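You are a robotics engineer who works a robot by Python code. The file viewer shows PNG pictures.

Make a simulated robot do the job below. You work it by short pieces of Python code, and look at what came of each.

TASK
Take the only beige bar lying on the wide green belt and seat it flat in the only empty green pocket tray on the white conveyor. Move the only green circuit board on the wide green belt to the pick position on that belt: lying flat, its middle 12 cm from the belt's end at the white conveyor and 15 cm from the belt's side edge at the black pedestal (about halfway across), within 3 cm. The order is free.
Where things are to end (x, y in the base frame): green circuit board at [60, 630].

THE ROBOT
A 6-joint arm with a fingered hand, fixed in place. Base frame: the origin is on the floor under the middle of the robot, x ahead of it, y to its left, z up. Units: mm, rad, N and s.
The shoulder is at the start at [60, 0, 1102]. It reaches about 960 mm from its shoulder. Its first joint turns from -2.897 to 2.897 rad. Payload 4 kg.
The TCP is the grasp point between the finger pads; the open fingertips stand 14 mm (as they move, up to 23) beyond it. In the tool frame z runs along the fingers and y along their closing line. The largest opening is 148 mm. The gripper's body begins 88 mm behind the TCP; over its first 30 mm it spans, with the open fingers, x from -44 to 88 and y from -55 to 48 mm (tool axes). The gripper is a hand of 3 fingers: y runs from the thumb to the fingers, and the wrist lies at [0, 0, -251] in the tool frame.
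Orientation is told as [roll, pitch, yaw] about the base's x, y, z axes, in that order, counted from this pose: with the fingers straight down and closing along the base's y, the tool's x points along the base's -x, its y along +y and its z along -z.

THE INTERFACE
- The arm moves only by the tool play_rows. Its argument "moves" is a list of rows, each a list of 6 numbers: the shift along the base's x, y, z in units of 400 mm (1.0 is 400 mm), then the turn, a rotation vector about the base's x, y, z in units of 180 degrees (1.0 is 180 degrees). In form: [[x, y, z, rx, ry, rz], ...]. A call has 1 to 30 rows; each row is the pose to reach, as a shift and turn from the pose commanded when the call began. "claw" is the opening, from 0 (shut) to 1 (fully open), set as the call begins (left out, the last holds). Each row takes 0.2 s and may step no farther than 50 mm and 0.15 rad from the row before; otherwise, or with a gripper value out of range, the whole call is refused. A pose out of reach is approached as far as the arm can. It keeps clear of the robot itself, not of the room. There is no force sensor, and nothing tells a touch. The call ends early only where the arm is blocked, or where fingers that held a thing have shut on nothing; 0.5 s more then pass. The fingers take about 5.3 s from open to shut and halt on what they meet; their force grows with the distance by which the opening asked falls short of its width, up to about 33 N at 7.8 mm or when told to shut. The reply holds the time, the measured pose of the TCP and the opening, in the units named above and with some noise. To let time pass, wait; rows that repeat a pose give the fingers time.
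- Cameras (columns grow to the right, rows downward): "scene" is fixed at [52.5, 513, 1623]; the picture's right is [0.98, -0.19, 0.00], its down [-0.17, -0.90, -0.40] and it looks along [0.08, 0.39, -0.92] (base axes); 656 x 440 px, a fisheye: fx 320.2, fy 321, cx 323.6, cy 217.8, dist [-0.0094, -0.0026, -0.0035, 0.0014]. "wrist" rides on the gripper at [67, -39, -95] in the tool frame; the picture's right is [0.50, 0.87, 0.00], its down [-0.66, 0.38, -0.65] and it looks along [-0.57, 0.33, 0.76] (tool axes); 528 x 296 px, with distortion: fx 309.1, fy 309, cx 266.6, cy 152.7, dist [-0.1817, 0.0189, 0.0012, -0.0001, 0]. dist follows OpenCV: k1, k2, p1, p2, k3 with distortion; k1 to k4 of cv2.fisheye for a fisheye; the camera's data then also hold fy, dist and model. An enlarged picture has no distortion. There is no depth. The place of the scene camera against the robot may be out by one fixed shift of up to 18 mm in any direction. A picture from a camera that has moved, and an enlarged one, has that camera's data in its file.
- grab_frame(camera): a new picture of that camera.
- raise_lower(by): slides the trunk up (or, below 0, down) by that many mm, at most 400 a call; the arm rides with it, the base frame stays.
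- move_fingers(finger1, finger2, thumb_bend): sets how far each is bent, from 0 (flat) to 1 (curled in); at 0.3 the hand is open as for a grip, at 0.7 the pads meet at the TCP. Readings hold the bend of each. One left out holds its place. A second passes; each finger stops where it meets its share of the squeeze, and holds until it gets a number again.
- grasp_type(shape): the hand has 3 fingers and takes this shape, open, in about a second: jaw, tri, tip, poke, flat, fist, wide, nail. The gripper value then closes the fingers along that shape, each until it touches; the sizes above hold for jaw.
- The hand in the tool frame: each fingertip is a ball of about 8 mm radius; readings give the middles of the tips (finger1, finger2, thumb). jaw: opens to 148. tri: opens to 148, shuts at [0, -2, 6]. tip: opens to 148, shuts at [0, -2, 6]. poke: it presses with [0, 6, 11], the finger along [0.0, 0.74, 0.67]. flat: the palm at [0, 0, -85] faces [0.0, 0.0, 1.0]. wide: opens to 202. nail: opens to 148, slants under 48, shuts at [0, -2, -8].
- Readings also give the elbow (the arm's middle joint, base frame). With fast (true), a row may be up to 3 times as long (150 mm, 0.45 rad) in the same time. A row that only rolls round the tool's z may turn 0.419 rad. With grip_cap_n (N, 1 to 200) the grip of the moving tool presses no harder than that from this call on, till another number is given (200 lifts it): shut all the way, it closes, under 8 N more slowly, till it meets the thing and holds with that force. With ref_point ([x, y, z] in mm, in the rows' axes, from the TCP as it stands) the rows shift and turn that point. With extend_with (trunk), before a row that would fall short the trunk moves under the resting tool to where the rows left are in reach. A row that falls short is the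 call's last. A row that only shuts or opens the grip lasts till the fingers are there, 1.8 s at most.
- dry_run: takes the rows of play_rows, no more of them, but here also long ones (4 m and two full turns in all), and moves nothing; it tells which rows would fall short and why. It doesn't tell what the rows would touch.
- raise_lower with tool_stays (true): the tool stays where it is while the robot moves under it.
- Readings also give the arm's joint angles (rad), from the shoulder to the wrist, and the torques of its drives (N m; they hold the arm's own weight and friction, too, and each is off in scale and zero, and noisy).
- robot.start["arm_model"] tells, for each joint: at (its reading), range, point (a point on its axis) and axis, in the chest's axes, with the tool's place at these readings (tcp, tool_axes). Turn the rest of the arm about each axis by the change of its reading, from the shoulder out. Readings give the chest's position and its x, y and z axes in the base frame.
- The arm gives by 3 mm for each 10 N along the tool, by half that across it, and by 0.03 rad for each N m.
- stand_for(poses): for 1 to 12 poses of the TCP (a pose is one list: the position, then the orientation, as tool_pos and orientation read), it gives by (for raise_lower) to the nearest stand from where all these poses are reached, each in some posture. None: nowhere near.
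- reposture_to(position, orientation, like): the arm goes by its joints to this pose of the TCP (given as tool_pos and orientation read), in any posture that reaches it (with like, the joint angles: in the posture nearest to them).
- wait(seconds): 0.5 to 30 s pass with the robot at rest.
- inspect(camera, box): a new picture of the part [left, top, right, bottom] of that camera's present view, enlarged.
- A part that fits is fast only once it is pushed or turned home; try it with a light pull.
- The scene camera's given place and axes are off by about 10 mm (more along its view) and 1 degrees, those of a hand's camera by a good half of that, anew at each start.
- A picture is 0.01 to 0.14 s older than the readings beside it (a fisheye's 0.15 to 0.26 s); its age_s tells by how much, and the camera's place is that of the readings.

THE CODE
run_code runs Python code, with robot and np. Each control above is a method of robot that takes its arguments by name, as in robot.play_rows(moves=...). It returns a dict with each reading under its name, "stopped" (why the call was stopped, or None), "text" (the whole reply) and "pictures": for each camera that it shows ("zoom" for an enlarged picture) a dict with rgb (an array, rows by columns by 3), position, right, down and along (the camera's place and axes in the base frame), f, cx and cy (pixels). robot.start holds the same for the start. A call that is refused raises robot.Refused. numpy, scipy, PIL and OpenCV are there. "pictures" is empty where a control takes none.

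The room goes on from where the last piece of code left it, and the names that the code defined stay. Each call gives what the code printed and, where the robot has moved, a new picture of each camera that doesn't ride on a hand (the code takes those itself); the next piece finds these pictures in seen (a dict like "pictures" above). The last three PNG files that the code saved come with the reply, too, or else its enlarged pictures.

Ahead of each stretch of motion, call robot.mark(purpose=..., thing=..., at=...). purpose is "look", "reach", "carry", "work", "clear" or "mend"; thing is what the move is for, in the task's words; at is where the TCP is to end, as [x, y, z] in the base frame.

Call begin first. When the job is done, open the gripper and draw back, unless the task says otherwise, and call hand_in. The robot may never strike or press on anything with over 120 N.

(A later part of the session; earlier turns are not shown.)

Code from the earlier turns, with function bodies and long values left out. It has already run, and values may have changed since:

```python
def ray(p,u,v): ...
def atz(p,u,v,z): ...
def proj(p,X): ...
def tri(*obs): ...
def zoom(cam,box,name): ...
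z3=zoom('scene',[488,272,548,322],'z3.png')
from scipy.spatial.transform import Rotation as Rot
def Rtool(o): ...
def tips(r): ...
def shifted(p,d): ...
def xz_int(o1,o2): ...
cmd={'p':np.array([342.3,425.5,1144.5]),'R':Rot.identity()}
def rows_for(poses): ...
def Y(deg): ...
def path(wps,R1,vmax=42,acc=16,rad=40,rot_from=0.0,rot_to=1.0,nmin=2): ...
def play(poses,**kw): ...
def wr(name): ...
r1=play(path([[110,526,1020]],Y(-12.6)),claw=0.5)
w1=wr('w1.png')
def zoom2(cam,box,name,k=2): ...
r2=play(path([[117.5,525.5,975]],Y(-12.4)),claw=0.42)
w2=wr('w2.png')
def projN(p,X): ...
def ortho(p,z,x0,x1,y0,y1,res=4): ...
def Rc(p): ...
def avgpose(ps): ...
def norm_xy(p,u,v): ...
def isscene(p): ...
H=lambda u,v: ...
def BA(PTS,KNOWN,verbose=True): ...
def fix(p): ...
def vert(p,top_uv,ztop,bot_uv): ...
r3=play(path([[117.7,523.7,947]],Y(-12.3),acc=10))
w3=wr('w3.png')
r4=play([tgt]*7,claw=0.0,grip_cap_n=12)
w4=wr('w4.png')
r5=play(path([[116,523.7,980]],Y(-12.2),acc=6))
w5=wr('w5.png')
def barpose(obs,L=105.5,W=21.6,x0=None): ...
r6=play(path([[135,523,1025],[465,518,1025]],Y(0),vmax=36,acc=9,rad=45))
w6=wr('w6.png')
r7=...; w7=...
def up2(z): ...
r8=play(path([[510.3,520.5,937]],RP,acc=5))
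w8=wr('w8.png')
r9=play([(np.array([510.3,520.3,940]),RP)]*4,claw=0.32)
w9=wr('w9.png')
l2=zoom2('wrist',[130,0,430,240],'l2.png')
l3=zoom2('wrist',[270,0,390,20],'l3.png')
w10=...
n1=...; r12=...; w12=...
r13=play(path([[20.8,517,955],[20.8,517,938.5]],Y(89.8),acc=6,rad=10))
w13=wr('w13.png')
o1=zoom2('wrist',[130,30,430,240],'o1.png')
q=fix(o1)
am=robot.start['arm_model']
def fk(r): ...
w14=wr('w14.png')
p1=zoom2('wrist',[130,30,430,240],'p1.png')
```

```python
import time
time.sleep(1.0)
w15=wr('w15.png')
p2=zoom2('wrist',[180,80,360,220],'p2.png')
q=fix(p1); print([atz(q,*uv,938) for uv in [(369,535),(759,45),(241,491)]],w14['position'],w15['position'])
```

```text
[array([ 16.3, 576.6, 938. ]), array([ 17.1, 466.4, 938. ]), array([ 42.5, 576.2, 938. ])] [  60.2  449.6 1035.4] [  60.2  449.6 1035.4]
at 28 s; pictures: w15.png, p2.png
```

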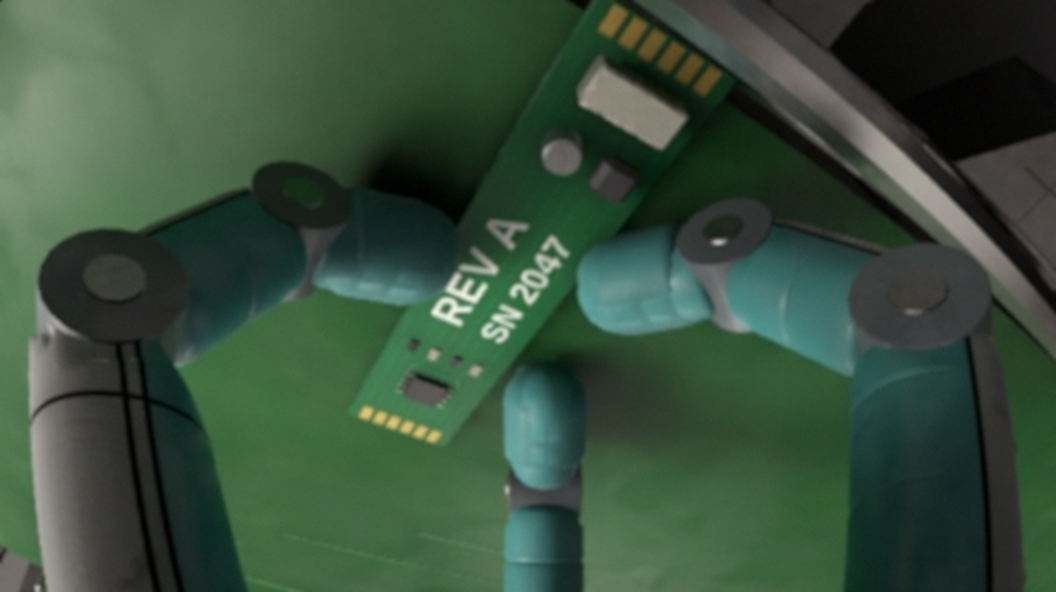

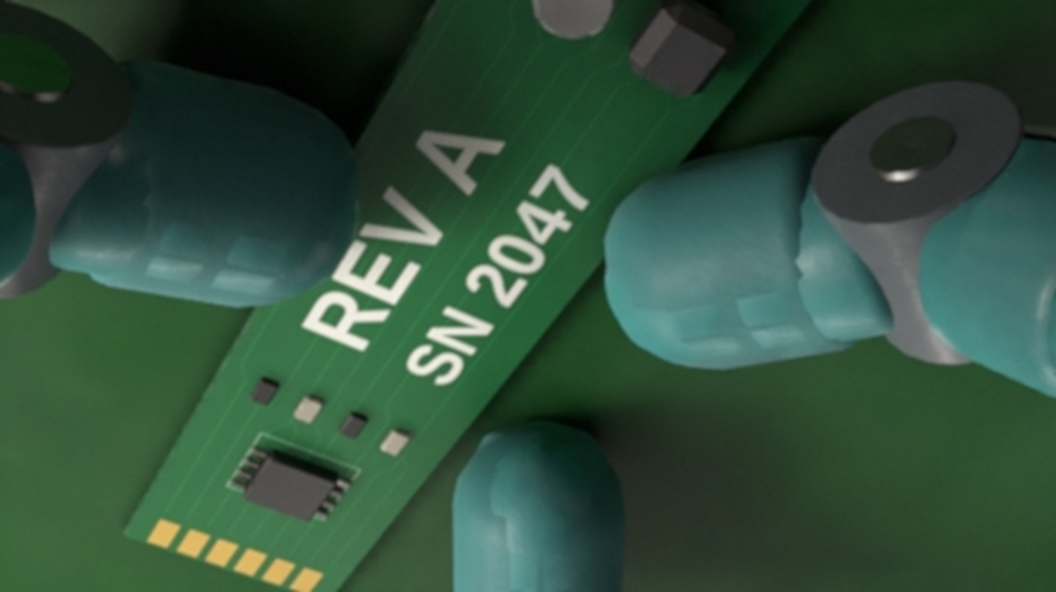

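```python
r15=play([(np.array([20.8,517,938.3]),Y(89.8))]*4)
w15=wr('w15.png')
p2=zoom2('wrist',[180,80,360,220],'p2.png')
```

```text
time_s: 29.6
tool_pos: [20.7, 515.0, 940.7]
orientation: [-0.004, 0.002, 1.572]
gripper_width: 32.3
shape: nail
bend: [0.75, 0.7, 0.5]
fingertips: [[5.0, 4.9, -9.1], [-17.4, 9.9, -10.1], [-0.5, -30.9, -8.5]]
joint angles: [-1.646, 0.661, 0.0, 1.702, -0.243, 0.908, -1.733]
joint torques: [1.7, -18.46, 1.09, -3.02, 0.32, 0.16, 0.15]
elbow: [40.3, 270.0, 1389.1]
joints allow a turn about the tool's z of: [4.712, -1.222]
trunk travel left (down, up): [-533.0, 57.0]
chest position: [-1.4, -0.2, 1101.7]
chest axes: [[1.0, 0.0, 0.0007], [0.0, 1.0, -0.0015], [-0.0007, 0.0015, 1.0]]
at 30 s; pictures: scene, w15.png, p2.png
```

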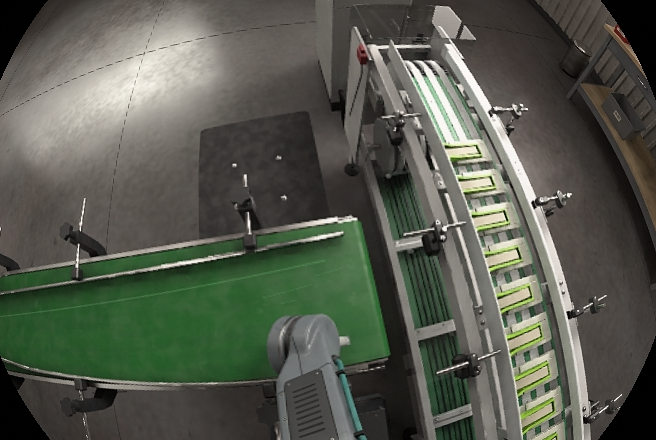

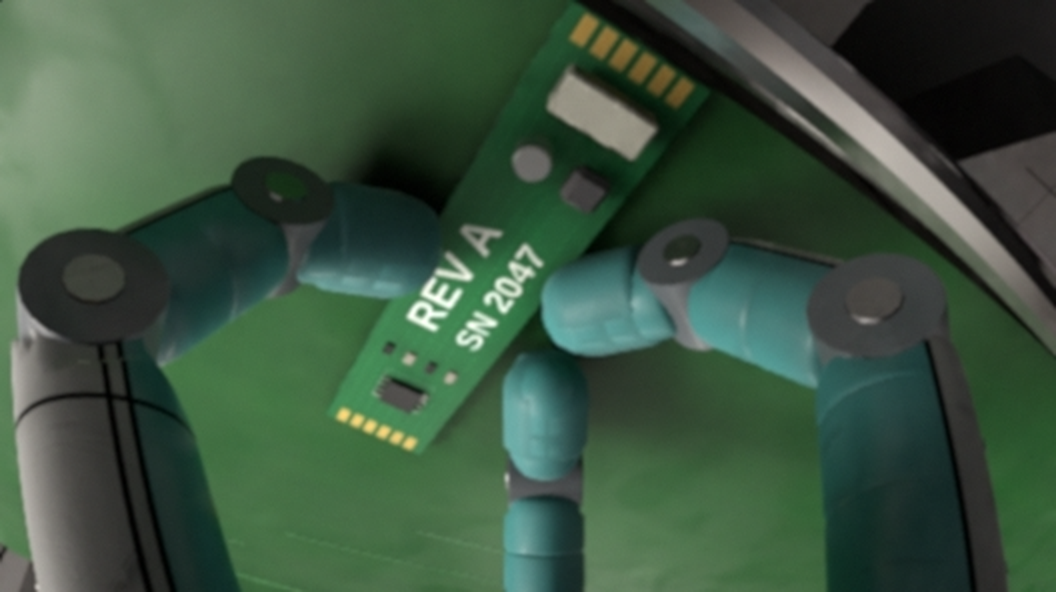

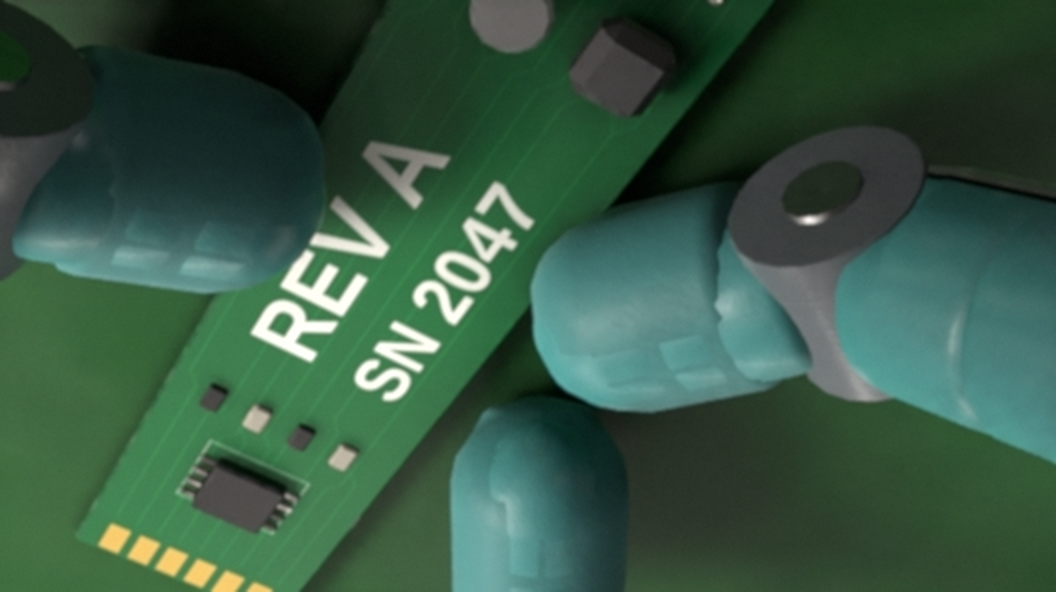

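```python
robot.mark(purpose='carry',thing='green circuit board',at=[48,621,941])
r16=play([(np.array([20.8,517.5,z]),Y(89.8)) for z in (941,946,951,953)])
w16=wr('w16.png')
p3=zoom2('wrist',[130,0,430,240],'p3.png')
```

```text
time_s: 30.9
tool_pos: [21.2, 516.6, 955.5]
orientation: [-0.002, 0.002, 1.572]
gripper_width: 32.3
shape: nail
bend: [0.76, 0.7, 0.49]
fingertips: [[4.3, 3.5, -9.2], [-17.4, 9.9, -10.1], [0.9, -31.1, -7.2]]
joint angles: [-1.644, 0.639, 0.0, 1.691, -0.253, 0.946, -1.747]
joint torques: [1.55, -18.73, 1.1, -3.94, 0.22, 0.17, 0.13]
elbow: [37.6, 264.5, 1395.7]
joints allow a turn about the tool's z of: [4.712, -1.222]
trunk travel left (down, up): [-533.0, 57.0]
chest position: [-1.4, -0.2, 1101.7]
chest axes: [[1.0, 0.0, 0.0006], [0.0, 1.0, -0.0015], [-0.0006, 0.0015, 1.0]]
at 31 s; pictures: scene, w16.png, p3.png
```

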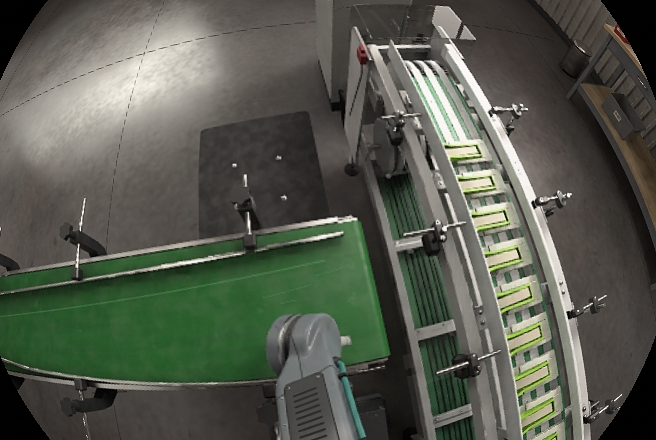

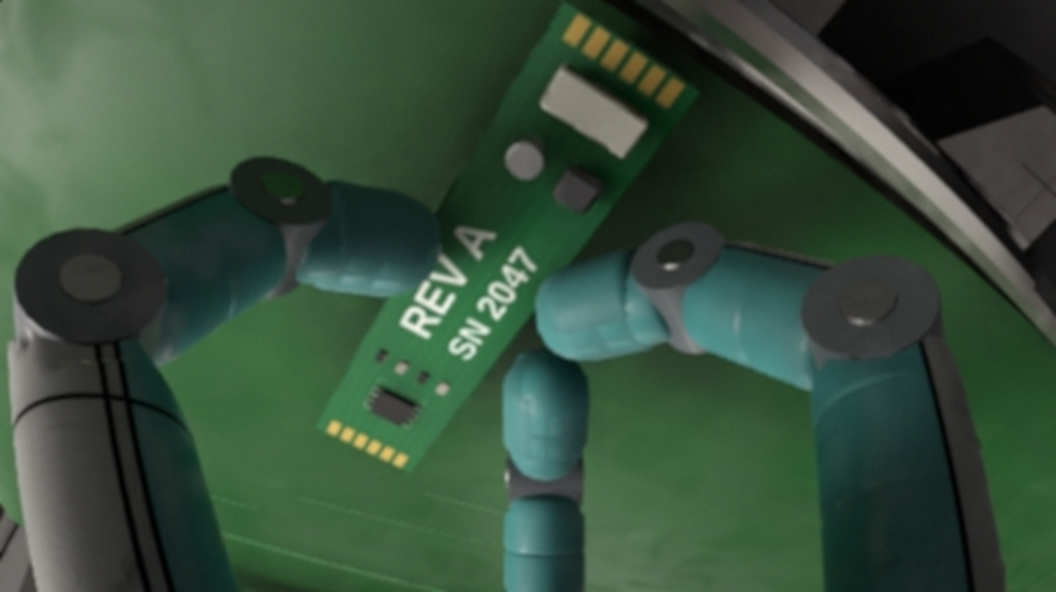

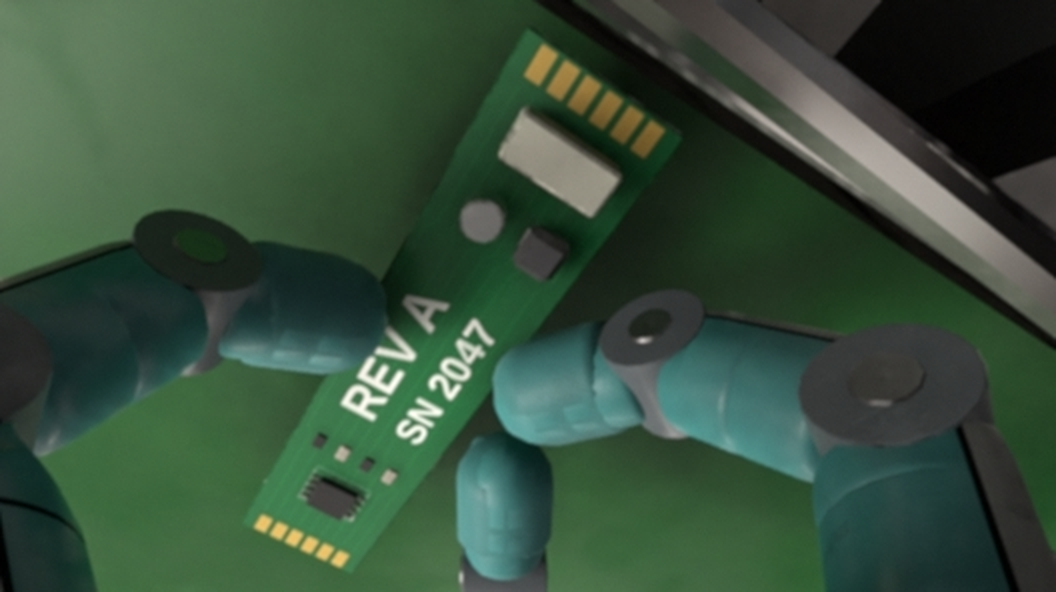

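```python
x,f=barpose([(p3,528,28),(p3,682,133),(p3,351,574),(p3,243,524)],L=109.5,W=25.8,x0=np.r_[33,525,953,0,0,90.]); print(x,f)
off=x[:2]-cmd['p'][:2]; tx,ty=np.array([60,630])-off; print(tx,ty)
if x[2]>946 and np.linalg.norm(off)<25:
    robot.mark(purpose='carry',thing='green circuit board',at=[float(tx),float(ty),941])
    r17=play(path([[tx,ty,957],[tx,ty,938.8]],Y(89.8),vmax=18,acc=5,rad=20))
    w17=wr('w17.png')
```

```text
[ 34.8 524.6 954.3   7.8  -5.5  88.6] [ 0.9 -2.1 -1.6  2.2  2.1  0.2 -1.  -0.1]
45.997676588470625 622.8961174340433
time_s: 33.4
tool_pos: [46.5, 621.6, 941.0]
orientation: [-0.002, 0.003, 1.572]
gripper_width: 32.3
shape: nail
bend: [0.76, 0.7, 0.49]
fingertips: [[4.3, 3.5, -9.2], [-17.4, 9.9, -10.1], [0.5, -30.6, -8.5]]
joint angles: [-1.592, 0.902, 0.0, 1.189, -0.344, 1.237, -1.892]
joint torques: [1.95, -21.51, 1.16, -4.46, 0.25, -0.12, 0.2]
elbow: [53.0, 329.9, 1313.8]
joints allow a turn about the tool's z of: [4.887, -1.047]
trunk travel left (down, up): [-533.0, 57.0]
chest position: [-1.4, 0.1, 1101.7]
chest axes: [[1.0, 0.0, 0.0006], [0.0, 1.0, -0.0018], [-0.0006, 0.0018, 1.0]]
at 33 s; pictures: scene, w17.png
```

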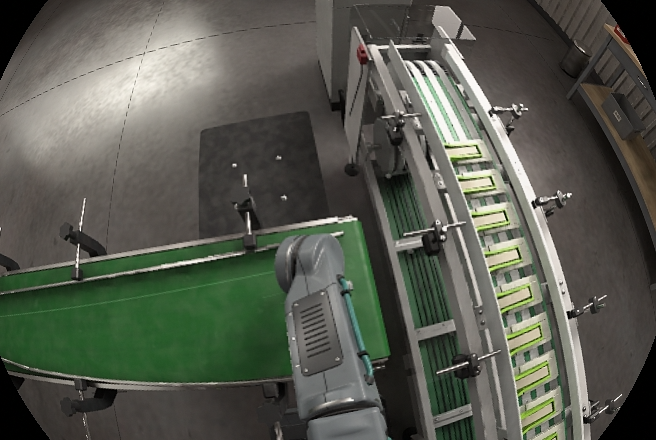

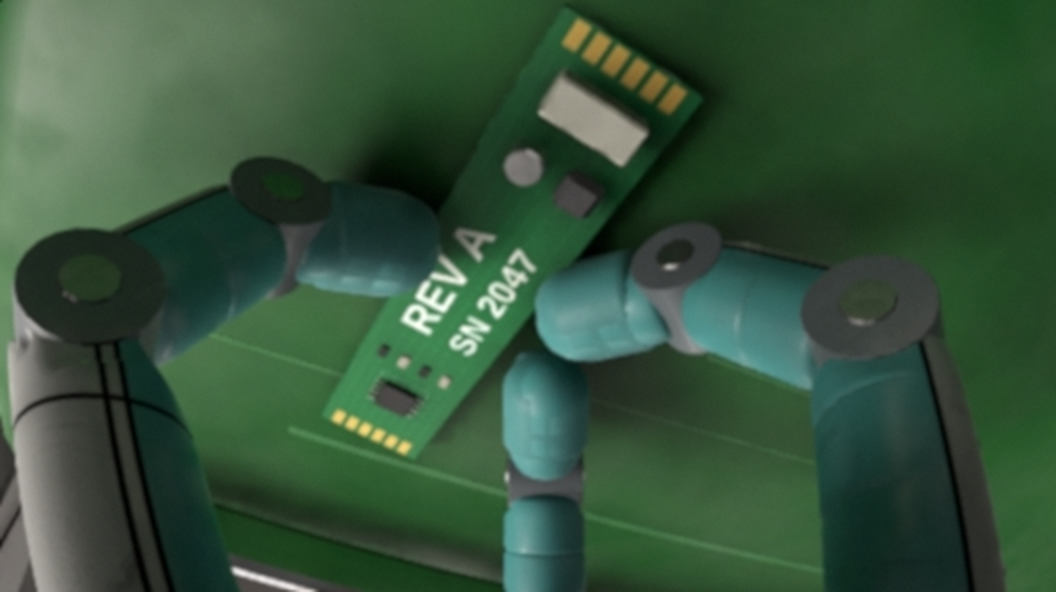

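```python
robot.mark(purpose='clear',thing='green circuit board',at=[float(tx+5),float(ty),943])
p0=cmd['p'].copy()
r18=play([(p0,Y(89.8)),(p0+[1.5,0,0],Y(89.8)),(p0+[3.5,0,0.3],Y(89.8)),(p0+[5.5,0,1],Y(89.8))],claw=0.32)
w18=wr('w18.png')
```

```text
time_s: 35.2
tool_pos: [52.7, 622.8, 940.6]
orientation: [-0.002, 0.002, 1.572]
gripper_width: 48.0
shape: nail
bend: [0.61, 0.61, 0.49]
fingertips: [[26.4, 15.8, -7.8], [-27.0, 16.4, -8.0], [-0.4, -31.9, -7.5]]
joint angles: [-1.583, 0.901, 0.0, 1.189, -0.344, 1.237, -1.901]
joint torques: [1.88, -22.67, 1.04, -4.29, 0.22, 0.17, 0.14]
elbow: [56.8, 332.2, 1313.5]
joints allow a turn about the tool's z of: [4.887, -1.047]
trunk travel left (down, up): [-533.0, 57.0]
chest position: [-1.3, 0.1, 1101.7]
chest axes: [[1.0, 0.0, 0.0006], [0.0, 1.0, -0.0018], [-0.0006, 0.0018, 1.0]]
at 35 s; pictures: scene, w18.png
```

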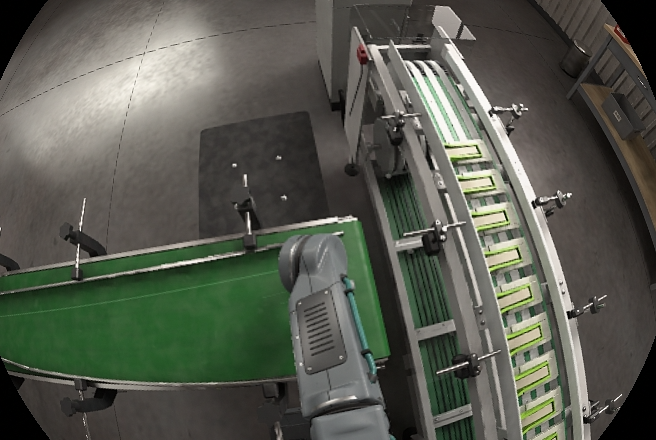

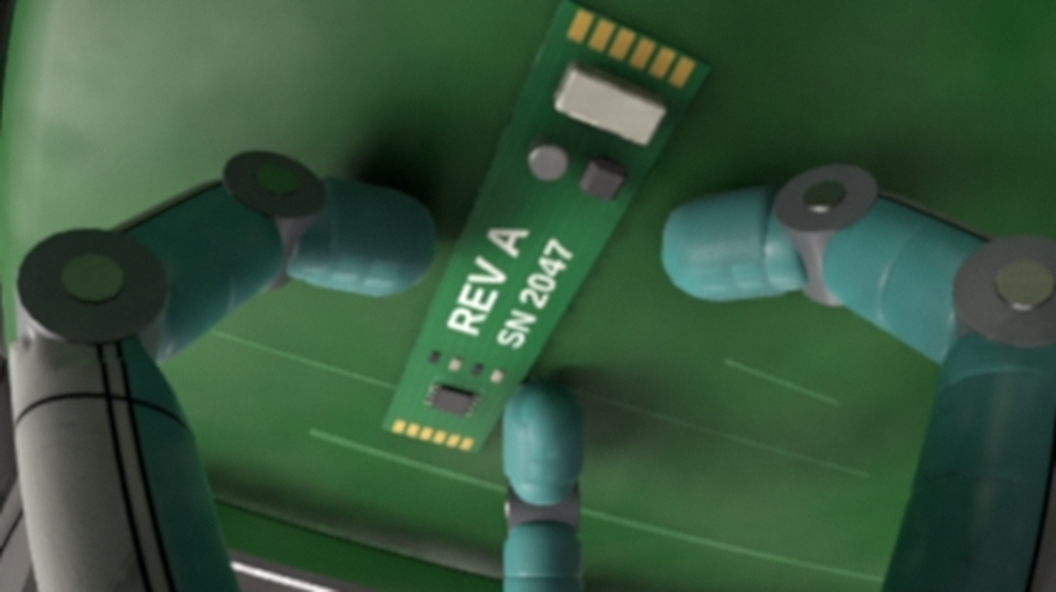

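```python
robot.mark(purpose='clear',thing='green circuit board',at=[170,520,1100])
p0=cmd['p'].copy()
r19=play(path([p0+[-2,0,35]],Y(89.8),acc=6))
w19=wr('w19.png')
r20=play(path([[170,520,1100]],Y(89.8),vmax=30,acc=10),claw=1.0)
u1=zoom('scene',[240,200,420,390],'u1.png')
u2=zoom('scene',[488,272,548,322],'u2.png')
```

```text
time_s: 36.6
tool_pos: [50.3, 620.5, 975.3]
orientation: [-0.002, 0.002, 1.572]
gripper_width: 48.0
shape: nail
bend: [0.61, 0.61, 0.49]
fingertips: [[26.4, 15.8, -7.8], [-27.0, 16.4, -8.0], [-0.4, -31.9, -7.5]]
joint angles: [-1.587, 0.864, 0.0, 1.152, -0.375, 1.326, -1.929]
joint torques: [1.2, -22.39, 1.14, -4.82, 0.19, 0.18, 0.13]
elbow: [53.2, 320.8, 1328.9]
joints allow a turn about the tool's z of: [4.887, -1.047]
trunk travel left (down, up): [-533.0, 57.0]
chest position: [-1.3, 0.0, 1101.7]
chest axes: [[1.0, 0.0, 0.0006], [0.0, 1.0, -0.0018], [-0.0006, 0.0018, 1.0]]
time_s: 39.2
tool_pos: [170.6, 519.2, 1101.3]
orientation: [-0.002, 0.0, 1.572]
gripper_width: 148.1
shape: nail
bend: [0.3, 0.3, 0.3]
fingertips: [[70.2, 40.4, 5.8], [-71.3, 41.2, 5.9], [0.2, -82.9, 5.7]]
joint angles: [-1.361, 0.508, 0.0, 1.414, -0.415, 1.443, -2.196]
joint torques: [1.69, -16.95, 1.09, -4.9, 0.19, 0.17, 0.13]
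elbow: [105.3, 222.7, 1426.4]
joints allow a turn about the tool's z of: [5.061, -0.698]
trunk travel left (down, up): [-533.0, 57.0]
chest position: [-1.1, -0.3, 1101.7]
chest axes: [[1.0, 0.0, 0.0003], [0.0, 1.0, -0.0015], [-0.0003, 0.0015, 1.0]]
at 39 s; pictures: scene, w19.png, u1.png, u2.png
```

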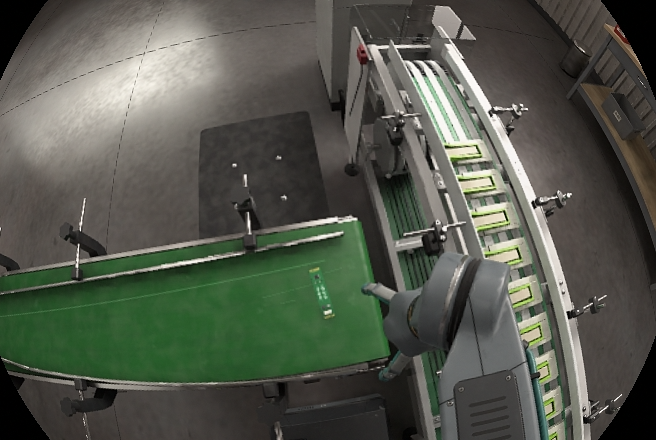

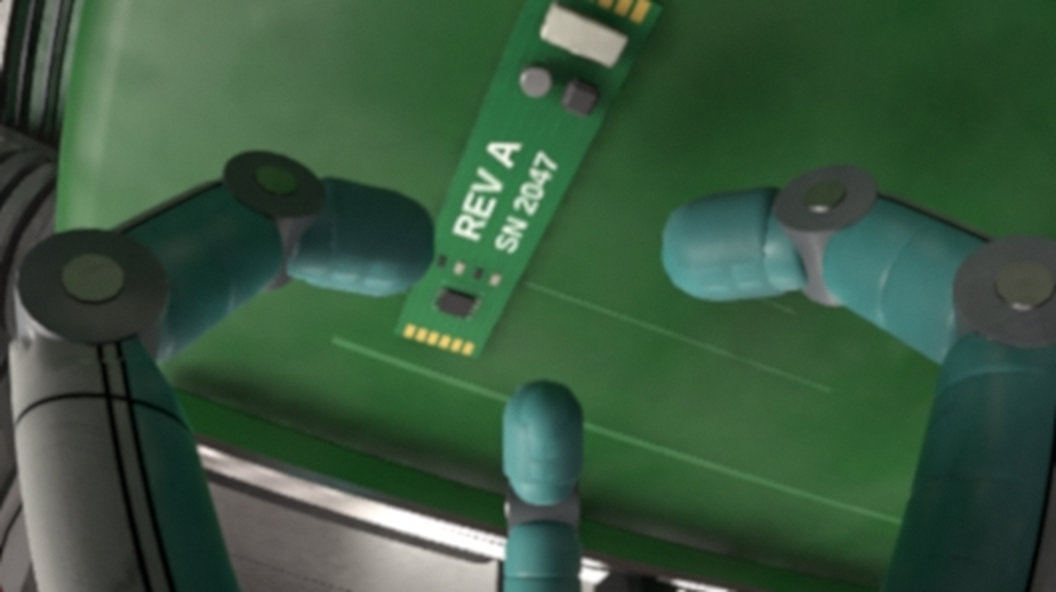

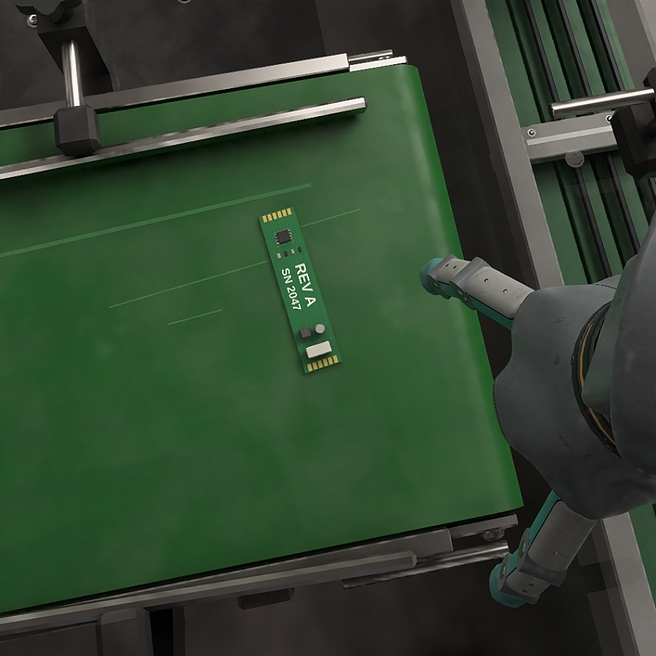

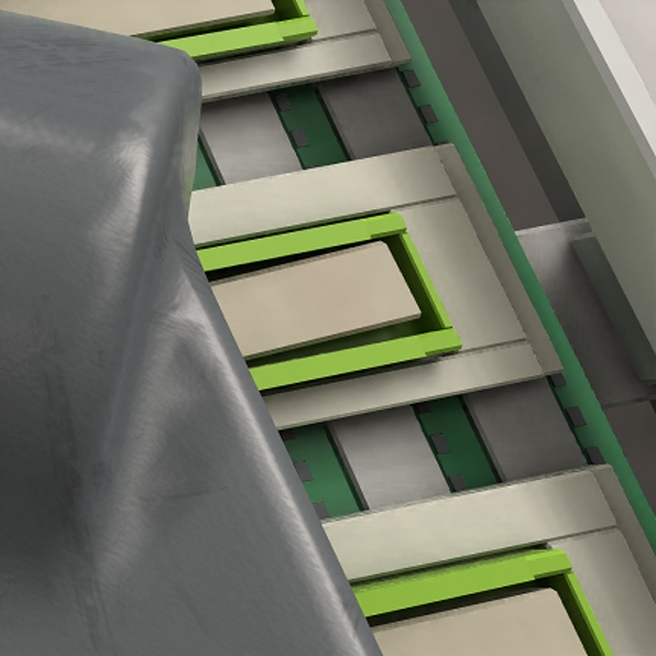

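```python
q=fix(u1); B=[atz(q,*uv,938) for uv in [(258,215),(293,206),(342,361),(305,374)]]; c=np.mean(B,0)
print('board',c,'to end',atz(q,461,255,925)[0]-c[0],'to far edge',atz(q,240,88,936)[1]-c[1],'to near edge',c[1]-atz(q,370,536,936)[1])
q=fix(w19); print('wrist',(atz(q,*H(395,332),938)+atz(q,*H(664,6),938))/2)
print('bar front',tri((fix(l2),420,464),(fix(u2),385,241)),tri((fix(l2),340,428),(fix(u2),421,314)),'rear',tri((fix(l3),755,276),(fix(w10),*H(545,80))))
print('tray shift',atz(fix(u2),461,348,923)-atz(fix(z3),465,346,923))
```

```text
board [ 61.  627.6 938. ] to end 116.55571064277139 to far edge 151.99702439354348 to near edge 158.43130095264036
wrist [ 57.4 628.3 938. ]
bar front (array([565.1, 526.5, 921.3]), [0.4, 0.4]) (array([561.7, 503.7, 925.1]), [0.7, 0.7]) rear (array([455.7, 522.4, 918.9]), [0.8, 0.8])
tray shift [-1.6 -0.3  0. ]
at 39 s; pictures: none, as the robot has not moved
```

Request:
hand_in()

```text
Handed in.
```

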